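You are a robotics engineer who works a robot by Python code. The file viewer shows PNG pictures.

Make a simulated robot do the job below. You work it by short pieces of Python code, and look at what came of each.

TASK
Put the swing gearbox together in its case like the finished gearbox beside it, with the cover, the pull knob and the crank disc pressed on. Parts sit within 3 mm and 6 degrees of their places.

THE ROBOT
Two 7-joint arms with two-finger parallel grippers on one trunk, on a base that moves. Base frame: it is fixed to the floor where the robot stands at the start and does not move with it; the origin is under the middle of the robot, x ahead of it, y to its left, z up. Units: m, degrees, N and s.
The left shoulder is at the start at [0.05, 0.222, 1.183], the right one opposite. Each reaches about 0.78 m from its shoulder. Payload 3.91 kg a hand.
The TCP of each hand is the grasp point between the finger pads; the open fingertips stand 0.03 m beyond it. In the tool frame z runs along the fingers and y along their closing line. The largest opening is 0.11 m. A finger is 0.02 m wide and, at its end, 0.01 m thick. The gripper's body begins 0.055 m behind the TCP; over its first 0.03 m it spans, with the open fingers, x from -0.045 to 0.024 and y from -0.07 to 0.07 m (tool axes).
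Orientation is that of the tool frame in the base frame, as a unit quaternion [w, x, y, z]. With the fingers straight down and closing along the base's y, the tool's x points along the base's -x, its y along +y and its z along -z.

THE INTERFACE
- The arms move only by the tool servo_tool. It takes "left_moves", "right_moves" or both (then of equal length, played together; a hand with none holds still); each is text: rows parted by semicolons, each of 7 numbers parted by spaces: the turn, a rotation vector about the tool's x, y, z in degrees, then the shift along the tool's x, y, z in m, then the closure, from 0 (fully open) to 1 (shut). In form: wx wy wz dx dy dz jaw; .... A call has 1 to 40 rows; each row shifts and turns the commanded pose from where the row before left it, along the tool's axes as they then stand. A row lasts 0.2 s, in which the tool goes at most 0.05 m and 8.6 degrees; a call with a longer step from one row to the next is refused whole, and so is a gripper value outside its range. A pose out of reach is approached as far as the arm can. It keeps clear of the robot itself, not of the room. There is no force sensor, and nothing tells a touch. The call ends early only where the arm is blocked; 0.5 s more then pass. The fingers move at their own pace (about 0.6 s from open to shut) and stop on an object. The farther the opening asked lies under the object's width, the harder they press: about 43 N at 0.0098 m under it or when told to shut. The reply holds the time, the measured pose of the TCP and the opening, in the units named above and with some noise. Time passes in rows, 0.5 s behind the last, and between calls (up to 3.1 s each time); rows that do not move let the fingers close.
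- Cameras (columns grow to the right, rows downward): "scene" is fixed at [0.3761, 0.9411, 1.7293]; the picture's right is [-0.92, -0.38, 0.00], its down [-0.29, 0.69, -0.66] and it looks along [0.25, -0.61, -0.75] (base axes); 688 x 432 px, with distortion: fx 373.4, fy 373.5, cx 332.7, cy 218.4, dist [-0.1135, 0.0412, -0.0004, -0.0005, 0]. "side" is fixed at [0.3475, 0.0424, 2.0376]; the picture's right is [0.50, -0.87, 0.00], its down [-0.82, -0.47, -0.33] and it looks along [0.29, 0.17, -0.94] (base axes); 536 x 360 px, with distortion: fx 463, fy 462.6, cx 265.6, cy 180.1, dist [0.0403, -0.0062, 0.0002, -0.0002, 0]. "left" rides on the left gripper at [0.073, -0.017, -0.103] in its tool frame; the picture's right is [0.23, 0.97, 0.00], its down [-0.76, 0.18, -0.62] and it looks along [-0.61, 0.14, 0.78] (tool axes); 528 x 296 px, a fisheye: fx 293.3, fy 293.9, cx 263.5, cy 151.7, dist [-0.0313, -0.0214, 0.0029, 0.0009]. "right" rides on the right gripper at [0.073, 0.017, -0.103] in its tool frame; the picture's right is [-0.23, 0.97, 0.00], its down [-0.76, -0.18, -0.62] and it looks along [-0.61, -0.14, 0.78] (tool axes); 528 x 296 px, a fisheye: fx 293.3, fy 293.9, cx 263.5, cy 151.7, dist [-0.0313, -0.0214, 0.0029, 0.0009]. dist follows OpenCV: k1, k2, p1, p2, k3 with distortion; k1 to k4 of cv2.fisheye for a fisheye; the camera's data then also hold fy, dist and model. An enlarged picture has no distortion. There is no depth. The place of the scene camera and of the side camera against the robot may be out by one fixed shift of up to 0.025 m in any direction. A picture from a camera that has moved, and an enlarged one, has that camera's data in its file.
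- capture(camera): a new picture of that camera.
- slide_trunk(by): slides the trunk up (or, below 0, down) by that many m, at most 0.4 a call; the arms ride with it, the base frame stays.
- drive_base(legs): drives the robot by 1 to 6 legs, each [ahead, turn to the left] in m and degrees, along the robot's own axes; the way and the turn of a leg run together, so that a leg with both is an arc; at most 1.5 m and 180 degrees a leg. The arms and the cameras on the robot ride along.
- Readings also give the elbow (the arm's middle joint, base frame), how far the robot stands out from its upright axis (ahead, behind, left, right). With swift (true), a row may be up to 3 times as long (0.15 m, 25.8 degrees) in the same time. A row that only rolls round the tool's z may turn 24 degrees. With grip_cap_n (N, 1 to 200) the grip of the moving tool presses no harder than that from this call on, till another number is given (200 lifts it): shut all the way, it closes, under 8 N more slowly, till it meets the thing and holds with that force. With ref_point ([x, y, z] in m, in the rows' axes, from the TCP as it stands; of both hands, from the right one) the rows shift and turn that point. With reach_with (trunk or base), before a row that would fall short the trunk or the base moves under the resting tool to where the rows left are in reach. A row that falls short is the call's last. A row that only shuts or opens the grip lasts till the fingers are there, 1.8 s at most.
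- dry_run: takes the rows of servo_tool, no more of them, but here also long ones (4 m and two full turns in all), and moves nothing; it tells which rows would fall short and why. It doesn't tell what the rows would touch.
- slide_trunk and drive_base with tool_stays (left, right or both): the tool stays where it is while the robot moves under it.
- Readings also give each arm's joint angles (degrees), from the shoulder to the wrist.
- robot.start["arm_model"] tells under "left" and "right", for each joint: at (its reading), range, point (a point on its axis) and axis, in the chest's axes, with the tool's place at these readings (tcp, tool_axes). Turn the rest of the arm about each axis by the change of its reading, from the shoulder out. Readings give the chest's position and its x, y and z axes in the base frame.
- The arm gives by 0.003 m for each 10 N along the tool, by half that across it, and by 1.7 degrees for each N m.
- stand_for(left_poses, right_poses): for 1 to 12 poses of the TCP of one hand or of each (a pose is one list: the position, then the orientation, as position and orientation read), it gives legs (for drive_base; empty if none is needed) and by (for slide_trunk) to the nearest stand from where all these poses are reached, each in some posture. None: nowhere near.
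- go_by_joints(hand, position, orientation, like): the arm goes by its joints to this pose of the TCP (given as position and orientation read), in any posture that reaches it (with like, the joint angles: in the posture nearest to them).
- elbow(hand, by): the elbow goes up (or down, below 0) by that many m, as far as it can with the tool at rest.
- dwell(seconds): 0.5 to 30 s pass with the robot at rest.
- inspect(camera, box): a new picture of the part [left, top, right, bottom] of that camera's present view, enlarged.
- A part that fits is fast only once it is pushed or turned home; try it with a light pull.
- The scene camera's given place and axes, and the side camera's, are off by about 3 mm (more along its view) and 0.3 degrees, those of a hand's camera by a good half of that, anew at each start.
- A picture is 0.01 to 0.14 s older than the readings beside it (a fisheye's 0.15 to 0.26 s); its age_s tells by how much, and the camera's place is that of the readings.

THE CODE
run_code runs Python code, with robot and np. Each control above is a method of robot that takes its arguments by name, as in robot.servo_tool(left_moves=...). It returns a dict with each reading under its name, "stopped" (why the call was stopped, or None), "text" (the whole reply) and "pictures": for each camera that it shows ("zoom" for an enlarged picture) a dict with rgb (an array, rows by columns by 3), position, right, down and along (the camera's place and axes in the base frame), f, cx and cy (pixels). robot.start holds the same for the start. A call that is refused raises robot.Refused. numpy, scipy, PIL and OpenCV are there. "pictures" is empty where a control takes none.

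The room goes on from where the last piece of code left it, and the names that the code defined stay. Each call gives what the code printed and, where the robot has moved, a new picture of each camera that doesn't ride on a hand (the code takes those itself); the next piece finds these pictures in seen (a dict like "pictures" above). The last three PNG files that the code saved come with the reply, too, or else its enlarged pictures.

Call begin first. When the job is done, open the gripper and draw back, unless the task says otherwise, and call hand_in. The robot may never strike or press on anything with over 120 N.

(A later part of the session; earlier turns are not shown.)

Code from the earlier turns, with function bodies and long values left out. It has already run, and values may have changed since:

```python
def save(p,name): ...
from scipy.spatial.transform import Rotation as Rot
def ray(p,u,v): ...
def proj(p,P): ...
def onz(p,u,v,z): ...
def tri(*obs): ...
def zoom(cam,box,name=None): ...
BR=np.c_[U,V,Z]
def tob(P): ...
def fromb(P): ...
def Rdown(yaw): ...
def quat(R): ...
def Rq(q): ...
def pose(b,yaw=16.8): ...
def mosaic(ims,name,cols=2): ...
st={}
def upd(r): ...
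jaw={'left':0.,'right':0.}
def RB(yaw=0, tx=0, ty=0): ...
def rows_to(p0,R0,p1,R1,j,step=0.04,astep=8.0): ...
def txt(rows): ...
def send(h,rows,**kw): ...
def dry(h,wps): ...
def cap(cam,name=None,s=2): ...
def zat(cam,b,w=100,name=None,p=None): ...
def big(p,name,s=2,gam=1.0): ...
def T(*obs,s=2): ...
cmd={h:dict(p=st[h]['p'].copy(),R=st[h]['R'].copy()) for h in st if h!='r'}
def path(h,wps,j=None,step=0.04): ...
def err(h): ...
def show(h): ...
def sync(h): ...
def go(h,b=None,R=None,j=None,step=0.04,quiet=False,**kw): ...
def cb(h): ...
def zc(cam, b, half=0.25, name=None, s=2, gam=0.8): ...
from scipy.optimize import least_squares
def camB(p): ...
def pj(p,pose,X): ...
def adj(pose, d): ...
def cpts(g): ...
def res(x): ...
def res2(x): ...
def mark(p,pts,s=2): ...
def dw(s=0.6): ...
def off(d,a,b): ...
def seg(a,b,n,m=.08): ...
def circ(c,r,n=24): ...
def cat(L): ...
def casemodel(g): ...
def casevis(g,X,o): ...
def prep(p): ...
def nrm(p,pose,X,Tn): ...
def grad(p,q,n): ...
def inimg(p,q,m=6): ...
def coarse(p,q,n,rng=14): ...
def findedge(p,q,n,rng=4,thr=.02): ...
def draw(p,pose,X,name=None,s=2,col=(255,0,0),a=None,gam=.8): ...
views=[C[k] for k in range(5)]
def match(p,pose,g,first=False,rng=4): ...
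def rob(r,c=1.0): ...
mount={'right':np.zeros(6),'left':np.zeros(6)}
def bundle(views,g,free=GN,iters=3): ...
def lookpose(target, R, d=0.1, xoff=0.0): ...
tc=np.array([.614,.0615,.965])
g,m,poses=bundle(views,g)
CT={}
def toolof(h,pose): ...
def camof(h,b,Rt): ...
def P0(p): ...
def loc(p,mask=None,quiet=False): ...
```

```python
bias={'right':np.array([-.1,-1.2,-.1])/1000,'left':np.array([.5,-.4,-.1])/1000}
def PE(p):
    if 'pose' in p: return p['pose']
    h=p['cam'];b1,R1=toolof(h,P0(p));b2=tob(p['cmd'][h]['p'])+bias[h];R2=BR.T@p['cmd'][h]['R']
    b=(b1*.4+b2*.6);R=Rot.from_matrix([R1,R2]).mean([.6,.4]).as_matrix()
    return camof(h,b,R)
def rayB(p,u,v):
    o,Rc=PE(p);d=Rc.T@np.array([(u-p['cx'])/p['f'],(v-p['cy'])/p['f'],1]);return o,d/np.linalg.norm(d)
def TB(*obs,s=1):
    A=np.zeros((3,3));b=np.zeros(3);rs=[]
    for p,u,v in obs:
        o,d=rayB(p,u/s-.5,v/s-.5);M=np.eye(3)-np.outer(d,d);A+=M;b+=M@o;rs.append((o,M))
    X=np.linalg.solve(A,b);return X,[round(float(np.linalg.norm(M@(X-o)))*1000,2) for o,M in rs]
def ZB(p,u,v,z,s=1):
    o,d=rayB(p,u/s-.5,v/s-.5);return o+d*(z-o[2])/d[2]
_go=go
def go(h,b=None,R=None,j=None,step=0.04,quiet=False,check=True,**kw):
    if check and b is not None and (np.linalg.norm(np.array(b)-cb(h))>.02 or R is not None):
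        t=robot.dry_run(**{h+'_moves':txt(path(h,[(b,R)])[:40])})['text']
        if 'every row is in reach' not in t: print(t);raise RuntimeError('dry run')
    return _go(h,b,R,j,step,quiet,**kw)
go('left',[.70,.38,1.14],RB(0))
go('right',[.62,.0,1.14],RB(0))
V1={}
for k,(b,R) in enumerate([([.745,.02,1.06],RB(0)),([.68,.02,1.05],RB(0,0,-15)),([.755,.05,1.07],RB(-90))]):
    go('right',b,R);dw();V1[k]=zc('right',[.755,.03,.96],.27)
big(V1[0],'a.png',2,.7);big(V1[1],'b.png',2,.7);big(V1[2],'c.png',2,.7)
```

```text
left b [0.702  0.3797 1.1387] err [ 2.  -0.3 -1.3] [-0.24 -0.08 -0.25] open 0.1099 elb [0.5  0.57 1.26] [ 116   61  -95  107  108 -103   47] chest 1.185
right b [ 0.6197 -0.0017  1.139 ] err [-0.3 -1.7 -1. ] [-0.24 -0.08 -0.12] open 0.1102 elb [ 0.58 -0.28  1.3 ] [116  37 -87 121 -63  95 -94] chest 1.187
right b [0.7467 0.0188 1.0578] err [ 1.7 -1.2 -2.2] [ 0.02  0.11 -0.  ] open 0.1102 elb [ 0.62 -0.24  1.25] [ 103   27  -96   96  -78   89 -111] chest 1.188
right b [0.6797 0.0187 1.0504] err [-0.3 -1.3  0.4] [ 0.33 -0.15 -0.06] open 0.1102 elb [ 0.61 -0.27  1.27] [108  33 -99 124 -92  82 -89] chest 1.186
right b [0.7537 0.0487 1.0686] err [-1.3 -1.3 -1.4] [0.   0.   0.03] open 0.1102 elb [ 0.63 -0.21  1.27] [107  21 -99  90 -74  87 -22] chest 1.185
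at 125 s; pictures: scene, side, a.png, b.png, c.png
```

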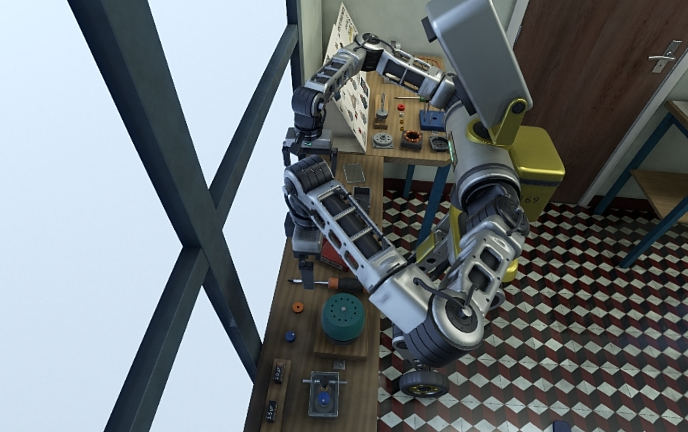

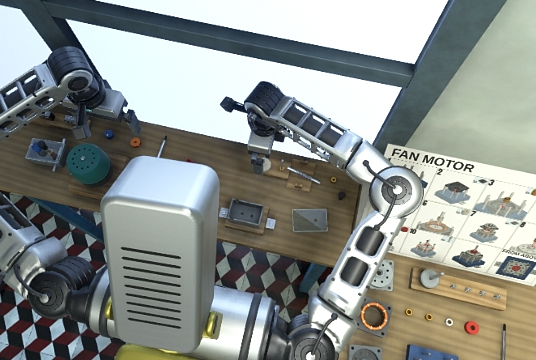

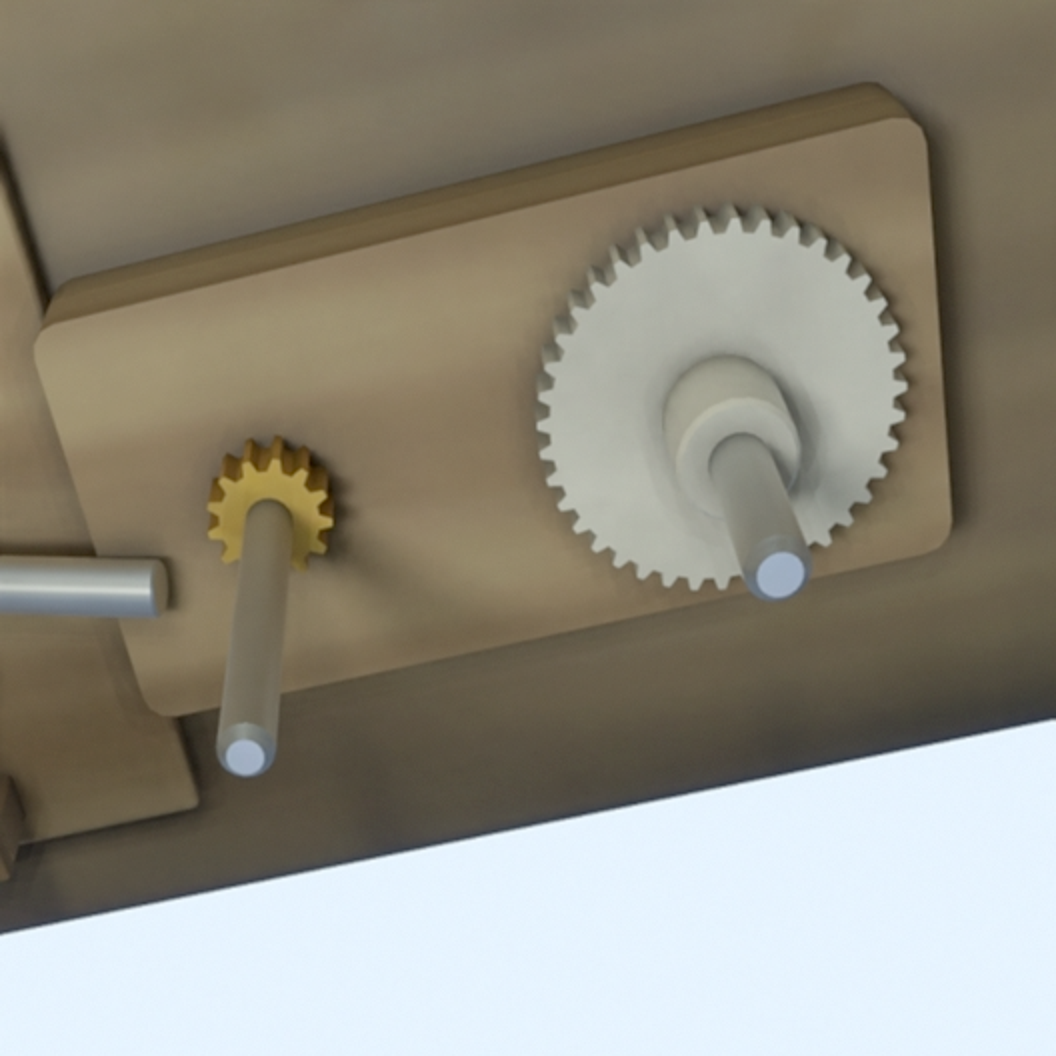

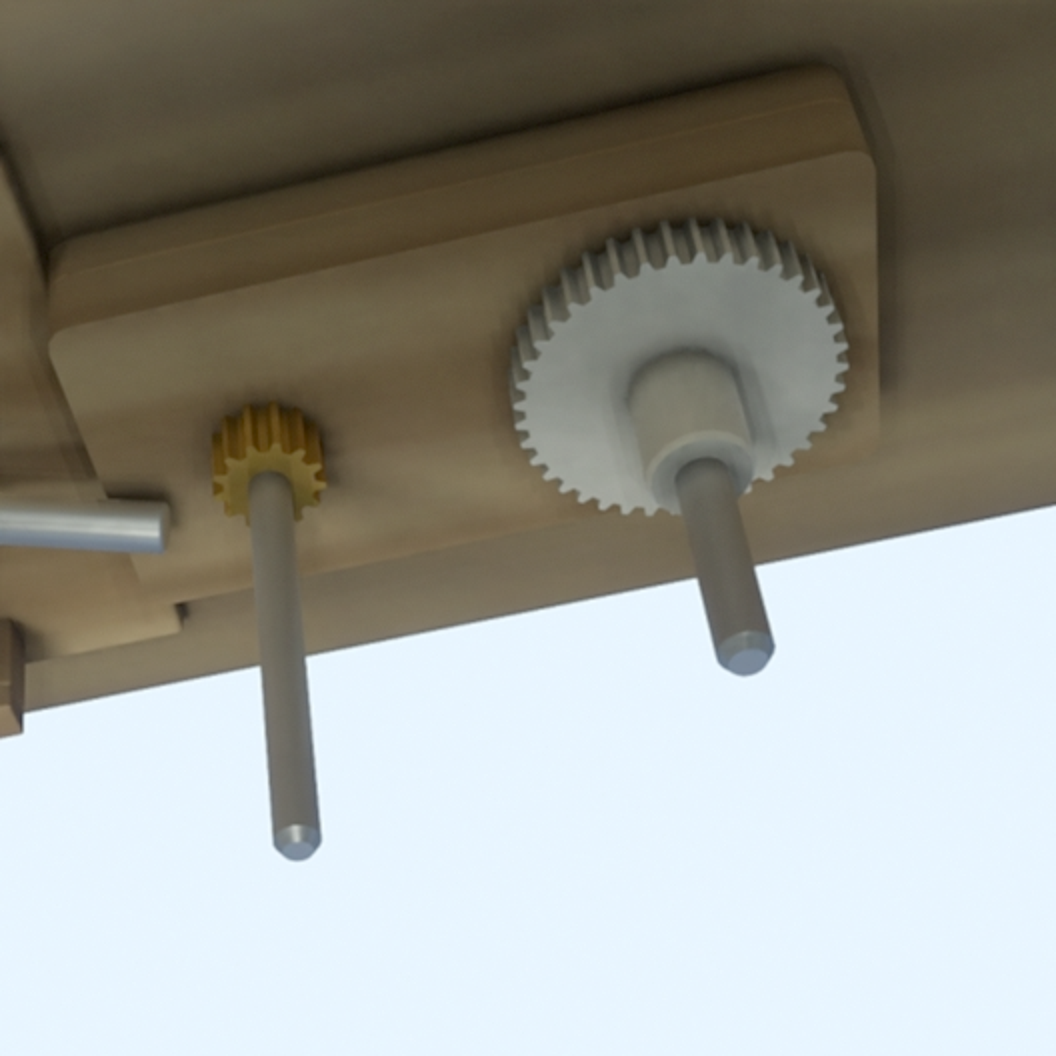

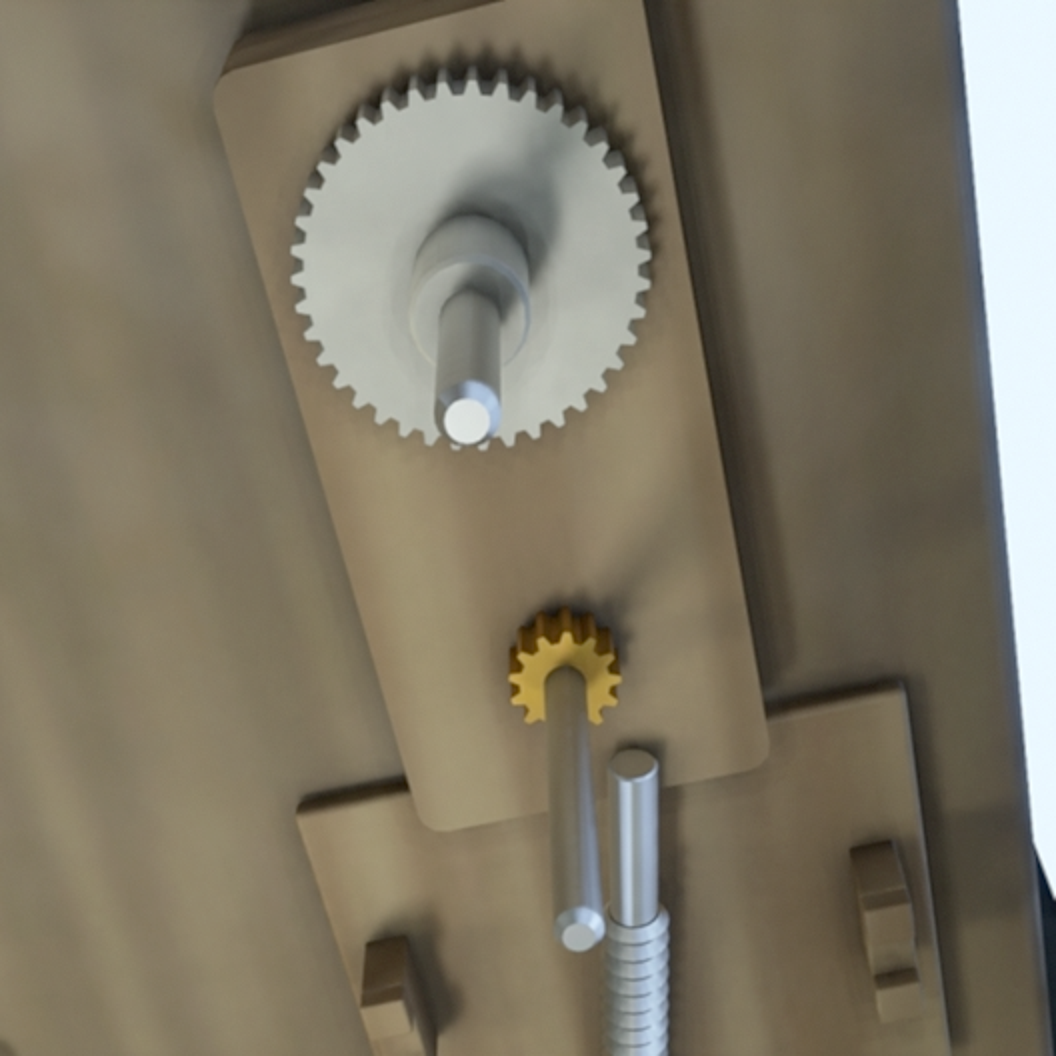

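```python
print('geartop',TB((V1[0],780,574),(V1[1],746,660),(V1[2],466,421),s=2))
print('piniontop',TB((V1[0],245,757),(V1[1],297,850),(V1[2],578,937),s=2))
print('hubtop',TB((V1[0],738,460),(V1[1],700,473),(V1[2],470,318),s=2))
print('gearface',TB((V1[0],724,404),(V1[1],684,385),(V1[2],471,265),s=2))
print('pinface',TB((V1[0],269,517),(V1[1],271,487),(V1[2],565,686),s=2))
print('wormend',TB((V1[0],161,589),(V1[1],168,527),(V1[2],633,765),s=2))
print('block corner',TB((V1[0],920,122),(V1[1],871,155),(V1[2],217,82),s=2))
V2={}
go('right',[.74,-.02,1.08],RB(-90))
for k,(b,R) in enumerate([([.74,-.04,1.07],RB(-90)),([.70,-.06,1.07],RB(-45))]):
    go('right',b,R);dw();V2[k]=zc('right',[.755,-.05,.93],.27);V2[k+10]=zc('right',[.74,-.14,.935],.16);V2[k+20]=zc('right',[.645,-.092,.93],.25)
mosaic([V2[0],V2[1]],'a.png');mosaic([V2[10],V2[11]],'b.png');mosaic([V2[20],V2[21]],'c.png')
```

```text
geartop (array([0.7535, 0.0517, 0.984 ]), [0.79, 0.64, 0.19])
piniontop (array([0.7533, 0.0047, 0.9973]), [0.68, 0.49, 0.22])
hubtop (array([0.7536, 0.0517, 0.9566]), [0.81, 0.59, 0.27])
gearface (array([0.7536, 0.0523, 0.9421]), [0.94, 0.63, 0.4])
pinface (array([0.7531, 0.0048, 0.9448]), [0.89, 0.42, 0.52])
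wormend (array([ 0.7588, -0.0088,  0.9418]), [0.67, 0.33, 0.39])
block corner (array([0.7327, 0.0744, 0.9375]), [0.88, 0.56, 0.37])
right b [ 0.7382 -0.0223  1.0793] err [-1.8 -2.3 -0.7] [ 0.16 -0.02  0.03] open 0.1102 elb [ 0.6  -0.28  1.27] [109  34 -98 101 -74  89 -25] chest 1.185
right b [ 0.7396 -0.0417  1.0695] err [-0.4 -1.7 -0.5] [0.   0.   0.03] open 0.1102 elb [ 0.59 -0.29  1.26] [108  38 -99 102 -76  89 -27] chest 1.185
right b [ 0.7004 -0.0615  1.0699] err [ 0.4 -1.5 -0.1] [-0.1   0.06 -0.15] open 0.1102 elb [ 0.57 -0.32  1.25] [107  45 -96 113 -77  91 -67] chest 1.187
at 129 s; pictures: scene, side, a.png, b.png, c.png
```

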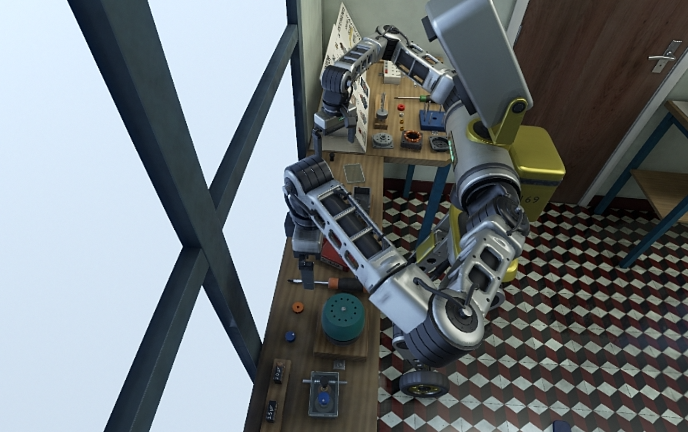

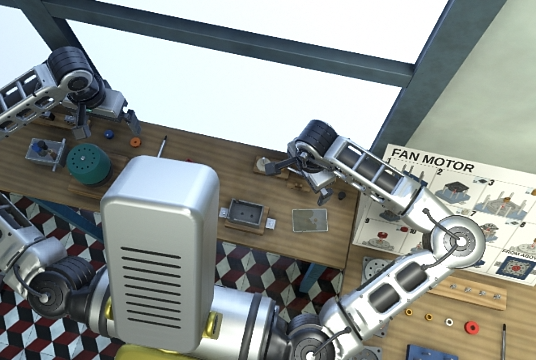

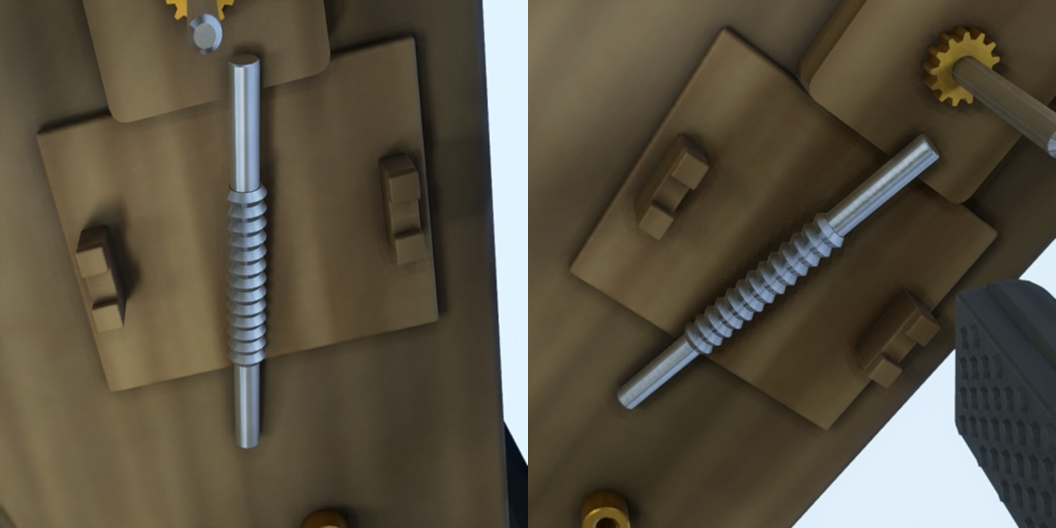

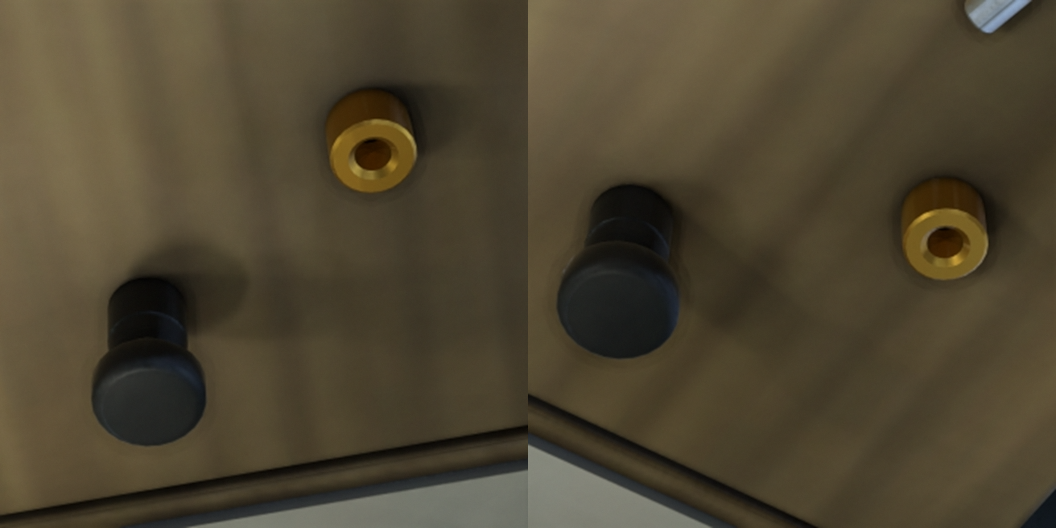

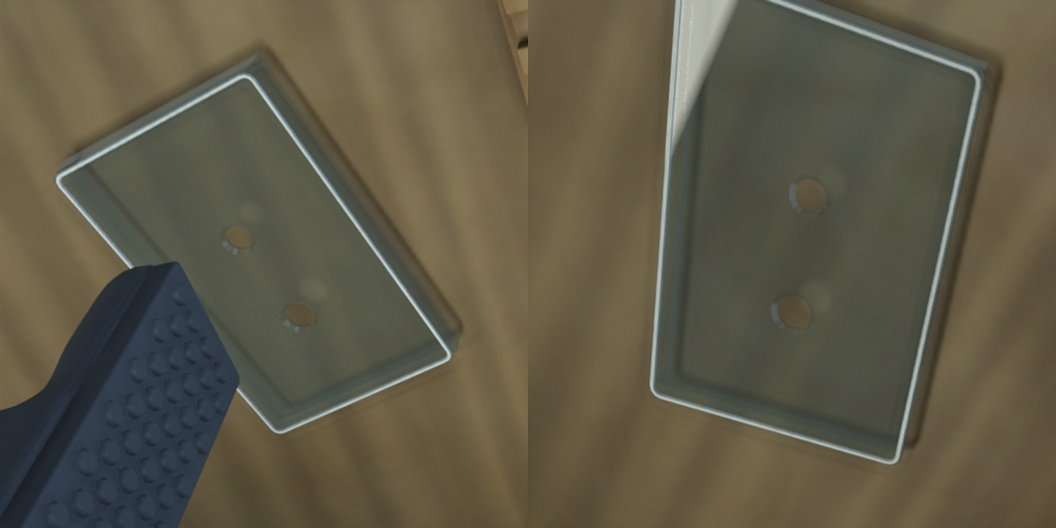

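```python
print('worm hi',TB((V2[0],244,60),(V2[1],931-528,146)))
print('worm lo',TB((V2[0],247,441),(V2[1],625-528,401)))
print('collar',TB((V2[10],373,156),(V2[11],945-528,245)))
print('knob',TB((V2[10],149,402),(V2[11],618-528,308)))
print('cov A',TB((V2[20],248,74),(V2[21],979-528,73)))
print('cov B',TB((V2[20],451,358),(V2[21],897-528,463)))
print('cov C',TB((V2[20],278,433),(V2[21],651-528,391)))
print('cov h2',TB((V2[20],237,240),(V2[21],807-528,197)))
print('cov h1',TB((V2[20],299,317),(V2[21],790-528,313)))
print('plate',TB((V2[0],38,134),(V2[1],724-528,29)))
go('right',[.72,.0,1.09],RB(-45))
V3={}
for k,(b,R) in enumerate([([.74,.40,1.10],RB(0)),([.75,.36,1.085],RB(60))]):
    go('left',b,R);dw();V3[k]=zc('left',[.75,.39,.93],.12);V3[k+10]=zc('left',[.752,.465,.93],.12)
mosaic([V3[0],V3[1],V3[10],V3[11]],'a.png')
```

```text
worm hi (array([ 0.7594, -0.009 ,  0.943 ]), [0.33, 0.33])
worm lo (array([ 0.7438, -0.0952,  0.9263]), [0.18, 0.18])
collar (array([ 0.7586, -0.1268,  0.9322]), [0.29, 0.29])
knob (array([ 0.7182, -0.1531,  0.9472]), [0.48, 0.48])
cov A (array([ 0.6587, -0.044 ,  0.9313]), [0.57, 0.57])
cov B (array([ 0.6784, -0.1225,  0.9334]), [0.58, 0.58])
cov C (array([ 0.6252, -0.1367,  0.9306]), [0.6, 0.6])
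cov h2 (array([ 0.6395, -0.0808,  0.9311]), [0.29, 0.29])
cov h1 (array([ 0.645 , -0.1043,  0.9306]), [0.32, 0.32])
plate (array([ 0.7144, -0.0155,  0.9249]), [0.44, 0.44])
right b [ 0.7195 -0.0022  1.0891] err [-0.5 -2.2 -0.9] [-0.2   0.12 -0.18] open 0.1102 elb [ 0.61 -0.27  1.27] [108  32 -95 103 -74  91 -64] chest 1.188
left b [0.7434 0.3992 1.0982] err [ 3.4 -0.8 -1.8] [-0.1   0.13 -0.47] open 0.1099 elb [0.51 0.57 1.24] [110  60 -98  99 102 -98  39] chest 1.188
left b [0.7511 0.3581 1.0836] err [ 1.1 -1.9 -1.4] [-0.21 -0.08 -0.29] open 0.1099 elb [0.53 0.55 1.25] [ 111   54 -102  100  103  -93  104] chest 1.187
at 134 s; pictures: scene, side, a.png
```

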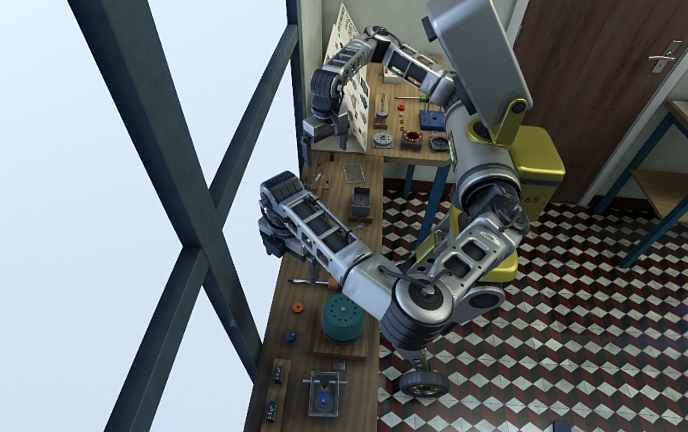

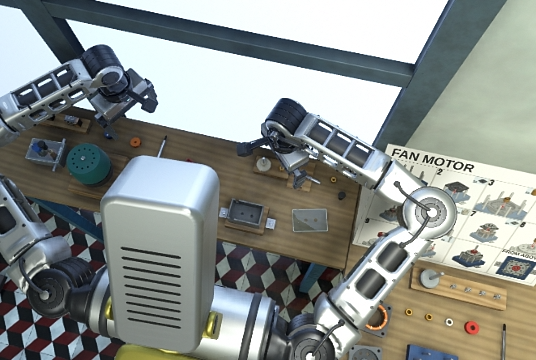

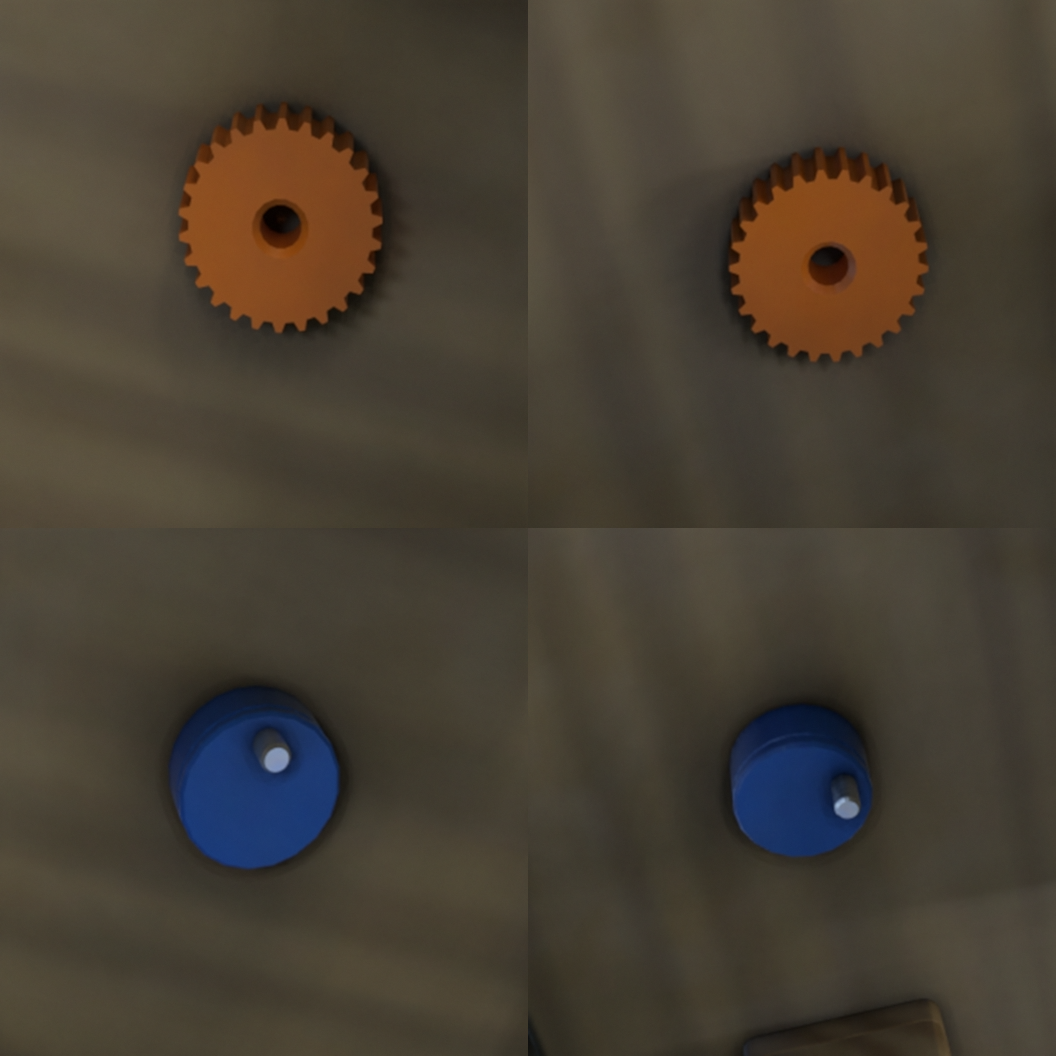

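```python
print('orange',TB((V3[0],280,229),(V3[1],830-528,267)))
print('disc',TB((V3[10],259,790-528),(V3[11],801-528,799-528)))
print('pin',TB((V3[10],277,759-528),(V3[11],847-528,808-528)))
go('left',[.70,.42,1.14],RB(0));go('left',[.66,.585,1.14],RB(0))
F={}
for k,(b,R) in enumerate([([.67,.595,1.08],RB(0)),([.57,.595,1.06],RB(0,0,-12)),([.661,.63,1.08],RB(-90))]):
    go('left',b,R);dw();F[k]=zc('left',[.661,.585,.97],.25)
go('left',[.66,.585,1.14],RB(-45))
big(F[0],'a.png',2,.7);big(F[1],'b.png',2,.7);big(F[2],'c.png',2,.7)
```

```text
orange (array([0.7427, 0.3909, 0.9322]), [0.35, 0.35])
disc (array([0.7485, 0.4649, 0.9334]), [0.63, 0.63])
pin (array([0.7417, 0.4634, 0.9411]), [0.48, 0.48])
left b [0.7011 0.4193 1.1381] err [ 1.1 -0.7 -1.9] [-0.28 -0.31 -0.59] open 0.1099 elb [0.47 0.59 1.25] [ 116   66  -95  105  105 -105   40] chest 1.187
left b [0.6612 0.5856 1.1371] err [ 1.2  0.6 -2.9] [-0.39 -0.29 -0.47] open 0.1099 elb [0.4  0.61 1.21] [ 115   84  -91   94   95 -114   10] chest 1.187
left b [0.6724 0.5938 1.0771] err [ 2.4 -1.2 -2.9] [-0.16 -0.32 -0.25] open 0.1099 elb [0.39 0.61 1.2 ] [ 108   86  -94   94   92 -103    8] chest 1.187
left b [0.5732 0.5962 1.0564] err [ 3.2  1.2 -3.6] [-0.07 -0.52 -0.38] open 0.1099 elb [0.26 0.6  1.14] [118 114 -97 119  88 -99   4] chest 1.189
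left b [0.6635 0.63   1.077 ] err [ 2.5  0.  -3. ] [-0.16  0.02 -0.54] open 0.1099 elb [0.39 0.62 1.19] [ 109   87  -94   89   91 -105  -89] chest 1.183
left b [0.6628 0.5846 1.1364] err [ 2.8 -0.4 -3.6] [-0.16 -0.04 -0.29] open 0.1099 elb [0.4  0.62 1.21] [ 113   84  -88   93   94 -114  -35] chest 1.187
at 145 s; pictures: scene, side, a.png, b.png, c.png
```

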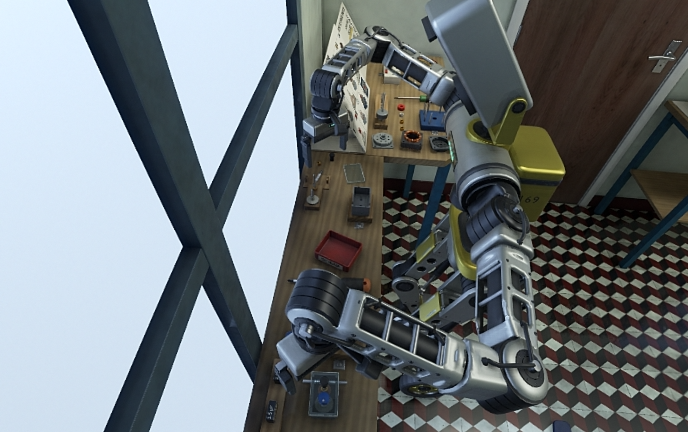

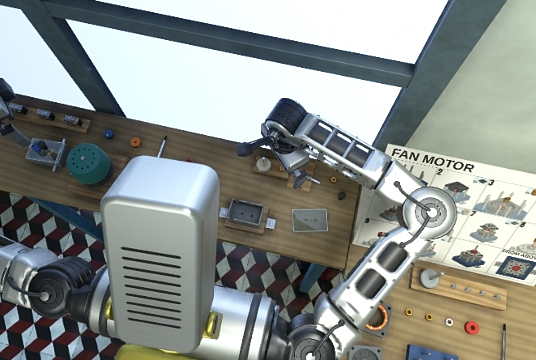

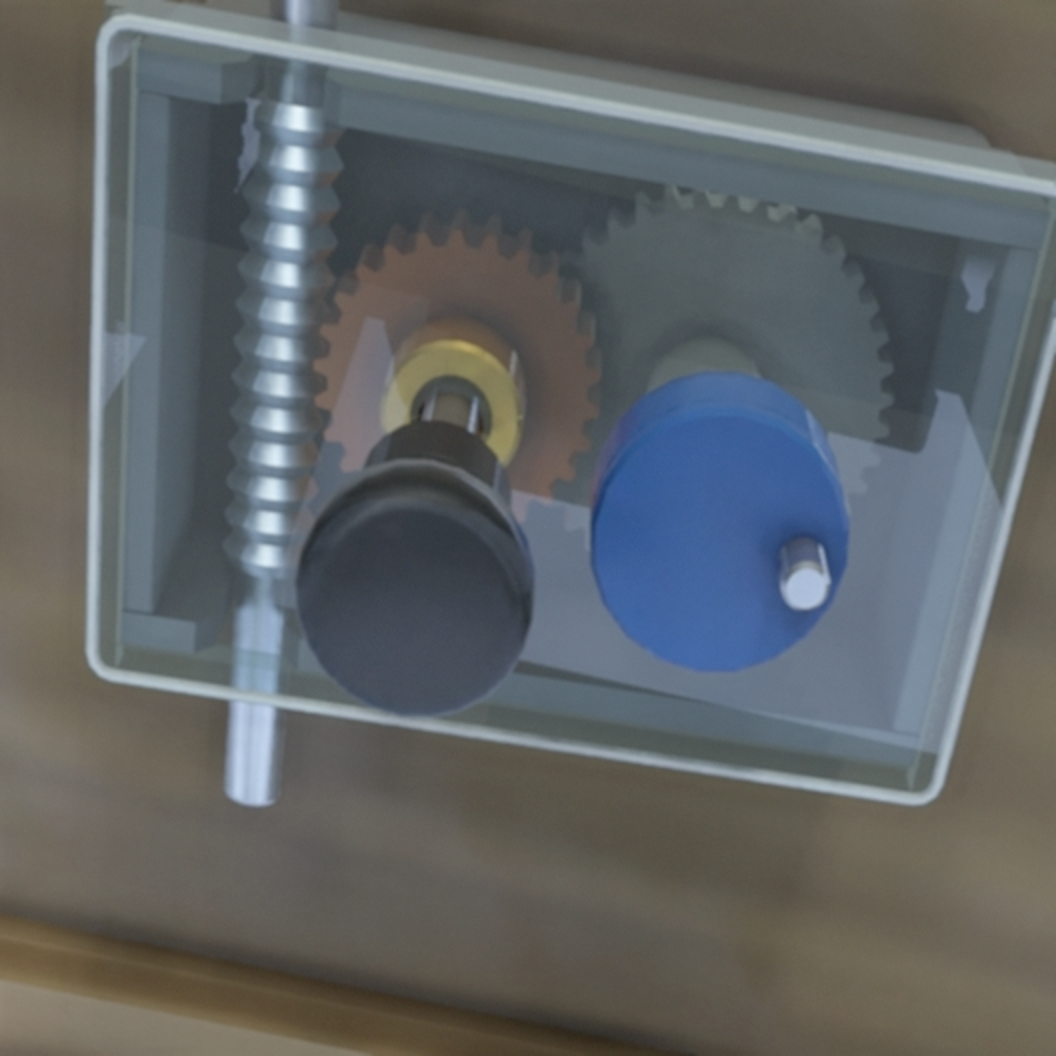

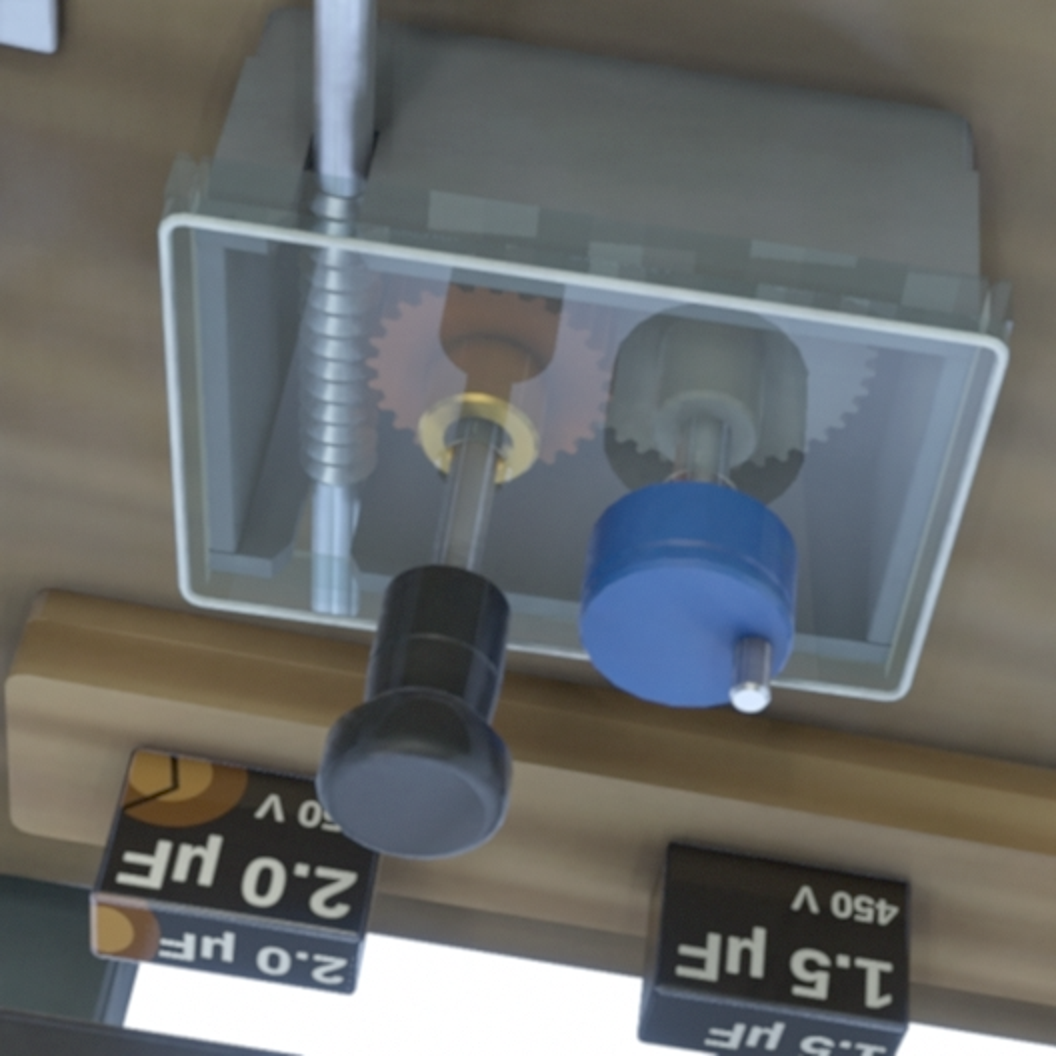

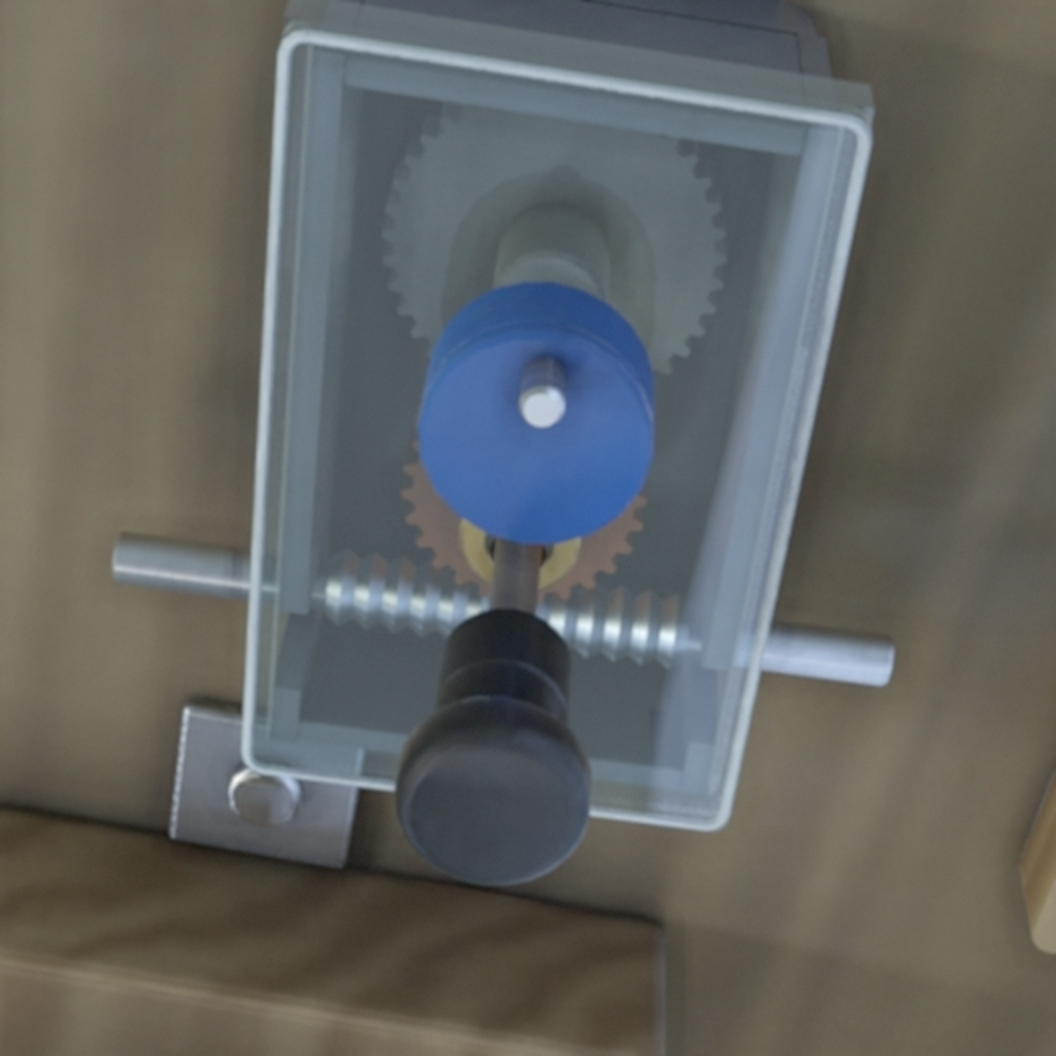

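```python
log={'left':[],'right':[]}
allp=views+[V1[k] for k in V1]+[V2[0],V2[1],V3[0],V3[1]]+[F[k] for k in F]
for i,p in enumerate(allp):
    h=p['cam']
    if h=='left' and i<23: continue
    log[h].append([p['cmd'][h]['p'].copy(),p['cmd'][h]['R'].copy(),p['tcp'][h]['p'],p['tcp'][h]['R']])
def recal(h,n=60):
    L=log[h][-n:];c=np.mean([l[0] for l in L],0)
    def f(x):
        Q=Rot.from_rotvec(x[3:]).as_matrix()
        return np.concatenate([np.r_[(Q@(a-c)+c+x[:3]-p)/.0008,Rot.from_matrix(Q@A@R.T).as_rotvec()/np.radians(.15)] for a,A,p,R in L])
    x=least_squares(f,np.zeros(6),x_scale=1e-3,loss='soft_l1').x;Q=Rot.from_rotvec(x[3:]).as_matrix()
    print(h,'recal',len(L),(tob(x[:3])*1000).round(2),np.degrees(tob(x[3:])).round(2),'rms',np.sqrt((f(x).reshape(-1,6)**2).mean(0)).round(2))
    fix=lambda a,A:(Q@(a-c)+c+x[:3],Q@A)
    for l in log[h]: l[0],l[1]=fix(l[0],l[1])
    a,A=fix(cmd[h]['p'],cmd[h]['R']);cmd[h]=dict(p=a,R=A);return fix
for h in log:
    fix=recal(h)
    for i,p in enumerate(allp+[V2[k] for k in V2 if k>=10]+[V3[10],V3[11]]):
        if p['cam']==h and not(h=='left' and i<23):
            a,A=fix(p['cmd'][h]['p'],p['cmd'][h]['R']);p['cmd'][h]=dict(p=a,R=A)
bias={'right':np.array([.1,-.2,0])/1000,'left':np.array([.3,0,0])/1000}
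_sync=sync
def sync(h): _sync(h);log[h].clear()
def dw(s=0.6,lg=None):
    r=upd(robot.dwell(seconds=s))
    if lg: log[lg].append([cmd[lg]['p'].copy(),cmd[lg]['R'].copy(),st[lg]['p'],st[lg]['R']])
    return r
print('pin',TB((F[0],804,588),(F[1],750,697),(F[2],542,408),s=2))
print('knob',TB((F[0],414,605),(F[1],412,797),(F[2],493,814),s=2))
print('disc',TB((F[0],719,544),(F[1],686,634),(F[2],536,438),s=2))
print('corner1',TB((F[0],95,672),(F[1],185,600),(F[2],724,826),s=2))
print('corner2',TB((F[0],935,797),(F[1],905,694),(F[2],867,125),s=2))
print('corner3',TB((F[0],105,25),(F[1],165,222),(F[2],247,765),s=2))
print('rimcorner',TB((F[0],122,641),(F[1],209,572),(F[2],708,795),s=2))
print('wormend',TB((F[0],252,795),(F[2],890,665),s=2))
print('collar',TB((F[0],454,410),(F[1],478,440),(F[2],520,539),s=2))
print('orange',TB((F[0],456,372),(F[1],491,380),(F[2],525,490),s=2))
print('hub',TB((F[1],706,430),(F[2],549,305),s=2))
print('gear',TB((F[0],718,365),(F[2],555,245),s=2))
print('orange loose',TB((V3[0],280,229),(V3[1],830-528,267)))
print('disc loose',TB((V3[10],259,790-528),(V3[11],801-528,799-528)))
print('pin loose',TB((V3[10],277,759-528),(V3[11],847-528,808-528)))
print('geartop',TB((V1[0],780,574),(V1[1],746,660),(V1[2],466,421),s=2))
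print('piniontop',TB((V1[0],245,757),(V1[1],297,850),(V1[2],578,937),s=2))
```

```text
left recal 10 [ 1.23 -0.53 -1.27] [-0.26 -0.13 -0.25] rms [0.89 0.95 0.68 0.73 0.73 1.21]
right recal 23 [-0.25 -1.04 -0.31] [0.03 0.05 0.01] rms [0.83 0.9  1.1  0.88 0.79 0.92]
pin (array([0.6579, 0.6074, 0.9882]), [0.36, 0.35, 0.63])
knob (array([0.6598, 0.5764, 1.0066]), [0.39, 0.27, 0.24])
disc (array([0.6582, 0.6005, 0.9809]), [0.29, 0.5, 0.73])
corner1 (array([0.6888, 0.5473, 0.9616]), [0.25, 0.75, 0.59])
corner2 (array([0.6832, 0.6293, 0.9614]), [0.12, 0.21, 0.28])
corner3 (array([0.6348, 0.5439, 0.9619]), [0.41, 0.61, 0.88])
rimcorner (array([0.6865, 0.5492, 0.9589]), [0.15, 0.68, 0.55])
wormend (array([0.7055, 0.5625, 0.9442]), [0.17, 0.17])
collar (array([0.6595, 0.5766, 0.9575]), [0.2, 0.72, 0.55])
orange (array([0.6593, 0.5766, 0.9475]), [0.73, 0.96, 0.93])
hub (array([0.658 , 0.6004, 0.951 ]), [0.52, 0.52])
gear (array([0.6568, 0.6008, 0.9343]), [1.04, 1.04])
orange loose (array([0.7437, 0.3903, 0.9314]), [0.34, 0.34])
disc loose (array([0.7496, 0.4643, 0.9325]), [0.62, 0.62])
pin loose (array([0.7428, 0.4628, 0.9402]), [0.47, 0.47])
geartop (array([0.7535, 0.0518, 0.9839]), [0.79, 0.64, 0.19])
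piniontop (array([0.7532, 0.0047, 0.9971]), [0.68, 0.5, 0.22])
at 145 s; pictures: none, as the robot has not moved
```

```python
go('left',[.66,.42,1.16],RB(-45));go('left',[.62,.33,1.16],RB(-45))
def jw(w): return float(np.clip(1-w/.11,0,1))
go('right',[.7535,.0518,1.05],RB(0),j=jw(.02));dw(lg='right')
def zt(cam,pt,half=.2):  # enlarged picture centred on a tool-frame point
    return zc(cam,cb(cam)+BR.T@cmd[cam]['R']@np.array(pt),half)
def fingers(o):
    E=[]
    for s in(-1,1):
        y=s*o/2;E+=[seg((-.01,y,.03),(.01,y,.03),11,0),seg((.01,y,.03),(.01,y,0),16,0),seg((-.01,y,.03),(-.01,y,0),16,0)]
    return cat(E)[0]
p=zt('right',[0,0,.045],.22);print(st['right']['o'])
a=draw(p,CT['right'],fingers(st['right']['o']));draw(p,PE(p),cat([circ((.7535,.0518,.9839),.003),circ((.7535,.0518,.9425),.019,60)])[0],'a.png',a=a,col=(0,255,0))
```

```text
left b [0.6603 0.4194 1.16  ] err [ 0.3 -0.6  0. ] [ 0.3  -0.18  0.18] open 0.1099 elb [0.46 0.6  1.24] [ 112   71  -84  112  108 -112    0] chest 1.191
left b [0.6201 0.3305 1.1597] err [ 0.1  0.5 -0.3] [ 0.24 -0.27  0.18] open 0.1099 elb [0.5  0.57 1.25] [ 114   61  -81  123  117 -108   22] chest 1.183
right b [0.7538 0.0526 1.0505] err [0.3 0.8 0.5] [0.   0.   0.45] open 0.0201 elb [ 0.63 -0.21  1.23] [ 101   21  -93   91  -80   90 -110] chest 1.183
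0.0201
at 150 s; pictures: scene, side, a.png
```

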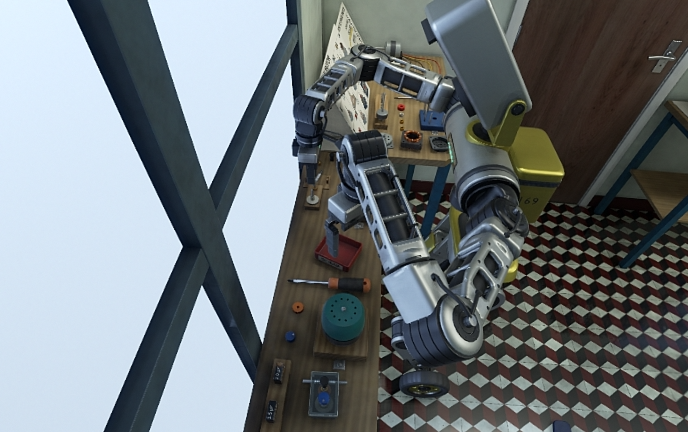

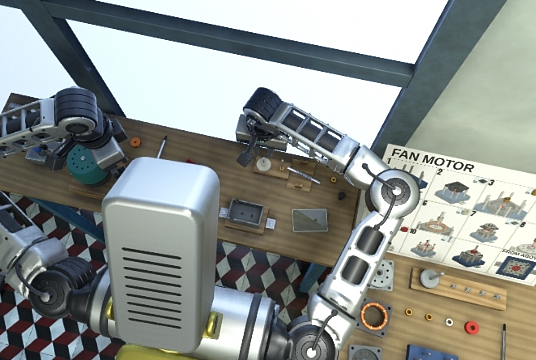

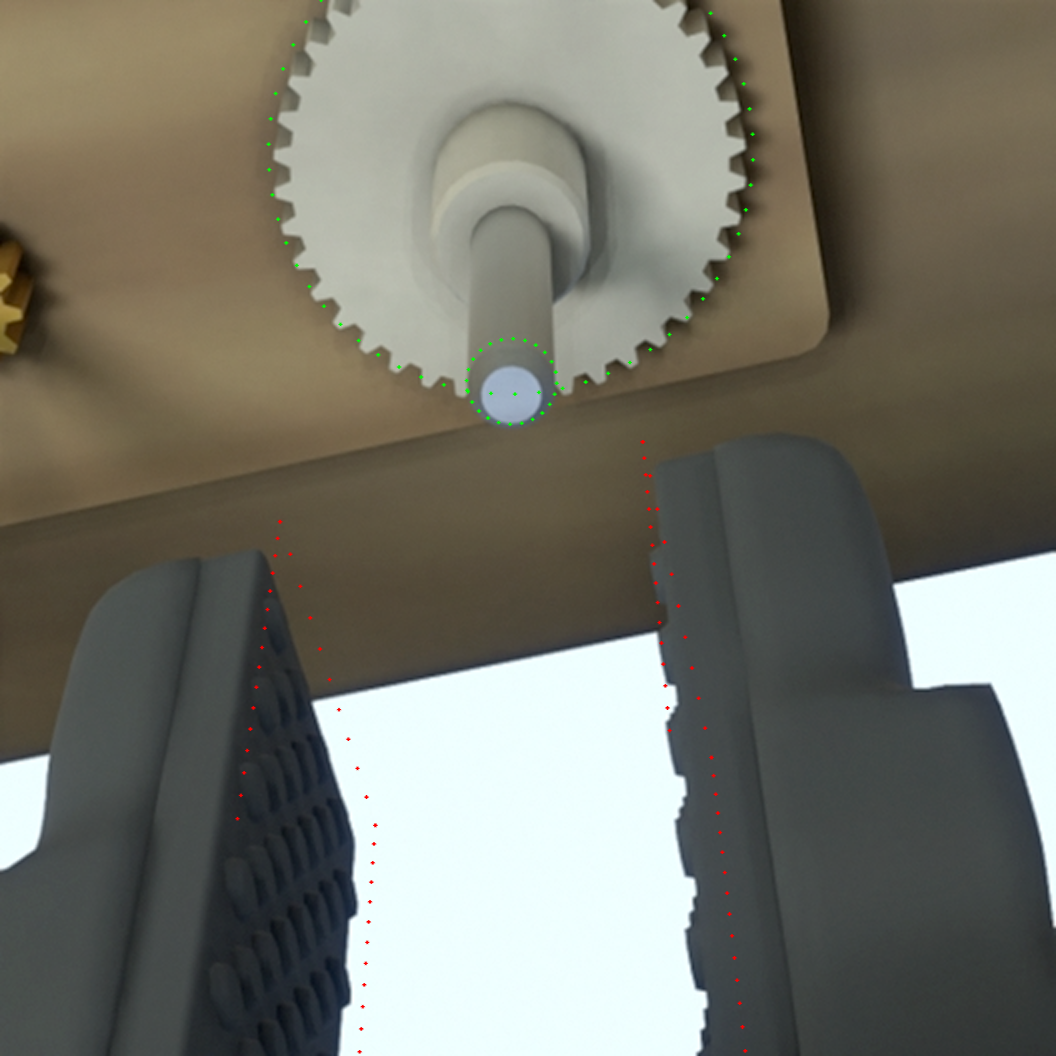

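```python
def grip(h,w,n=None,rows=3):
    jaw[h]=jw(w);kw={} if n is None else dict(grip_cap_n=n)
    r=send(h,[[0,0,0,0,0,0,jaw[h]]]*rows,**kw);print(h,'opening',st[h]['o']);return r
go('right',[.7535,.0518,.996],step=.015);dw(lg='right')
pa=zt('right',[0,0,.045],.22)
grip('right',0,15,6);dw()
pb=zt('right',[0,0,.045],.22)
go('right',[.7535,.0518,1.012],step=.004);go('right',[.7535,.0518,1.06],step=.015);dw(lg='right')
pc=zt('right',[0,0,.045],.22)
mosaic([pa,pb,pc],'a.png',3);big(pc,'b.png')
```

```text
right b [0.7549 0.0514 0.9956] err [ 1.4 -0.4 -0.4] [0.   0.   0.11] open 0.0201 elb [ 0.64 -0.21  1.21] [  97   21  -98   92  -84   84 -110] chest 1.183
right opening 0.0048
right b [0.7546 0.0516 1.0114] err [ 1.1 -0.2 -0.6] [0.   0.   0.11] open 0.0048 elb [ 0.64 -0.21  1.22] [  98   21  -97   92  -83   86 -110] chest 1.183
right b [0.7526 0.0512 1.0592] err [-0.9 -0.6 -0.8] [0.   0.   0.11] open 0.0048 elb [ 0.63 -0.21  1.24] [ 102   21  -94   91  -79   91 -110] chest 1.183
at 158 s; pictures: scene, side, a.png, b.png
```

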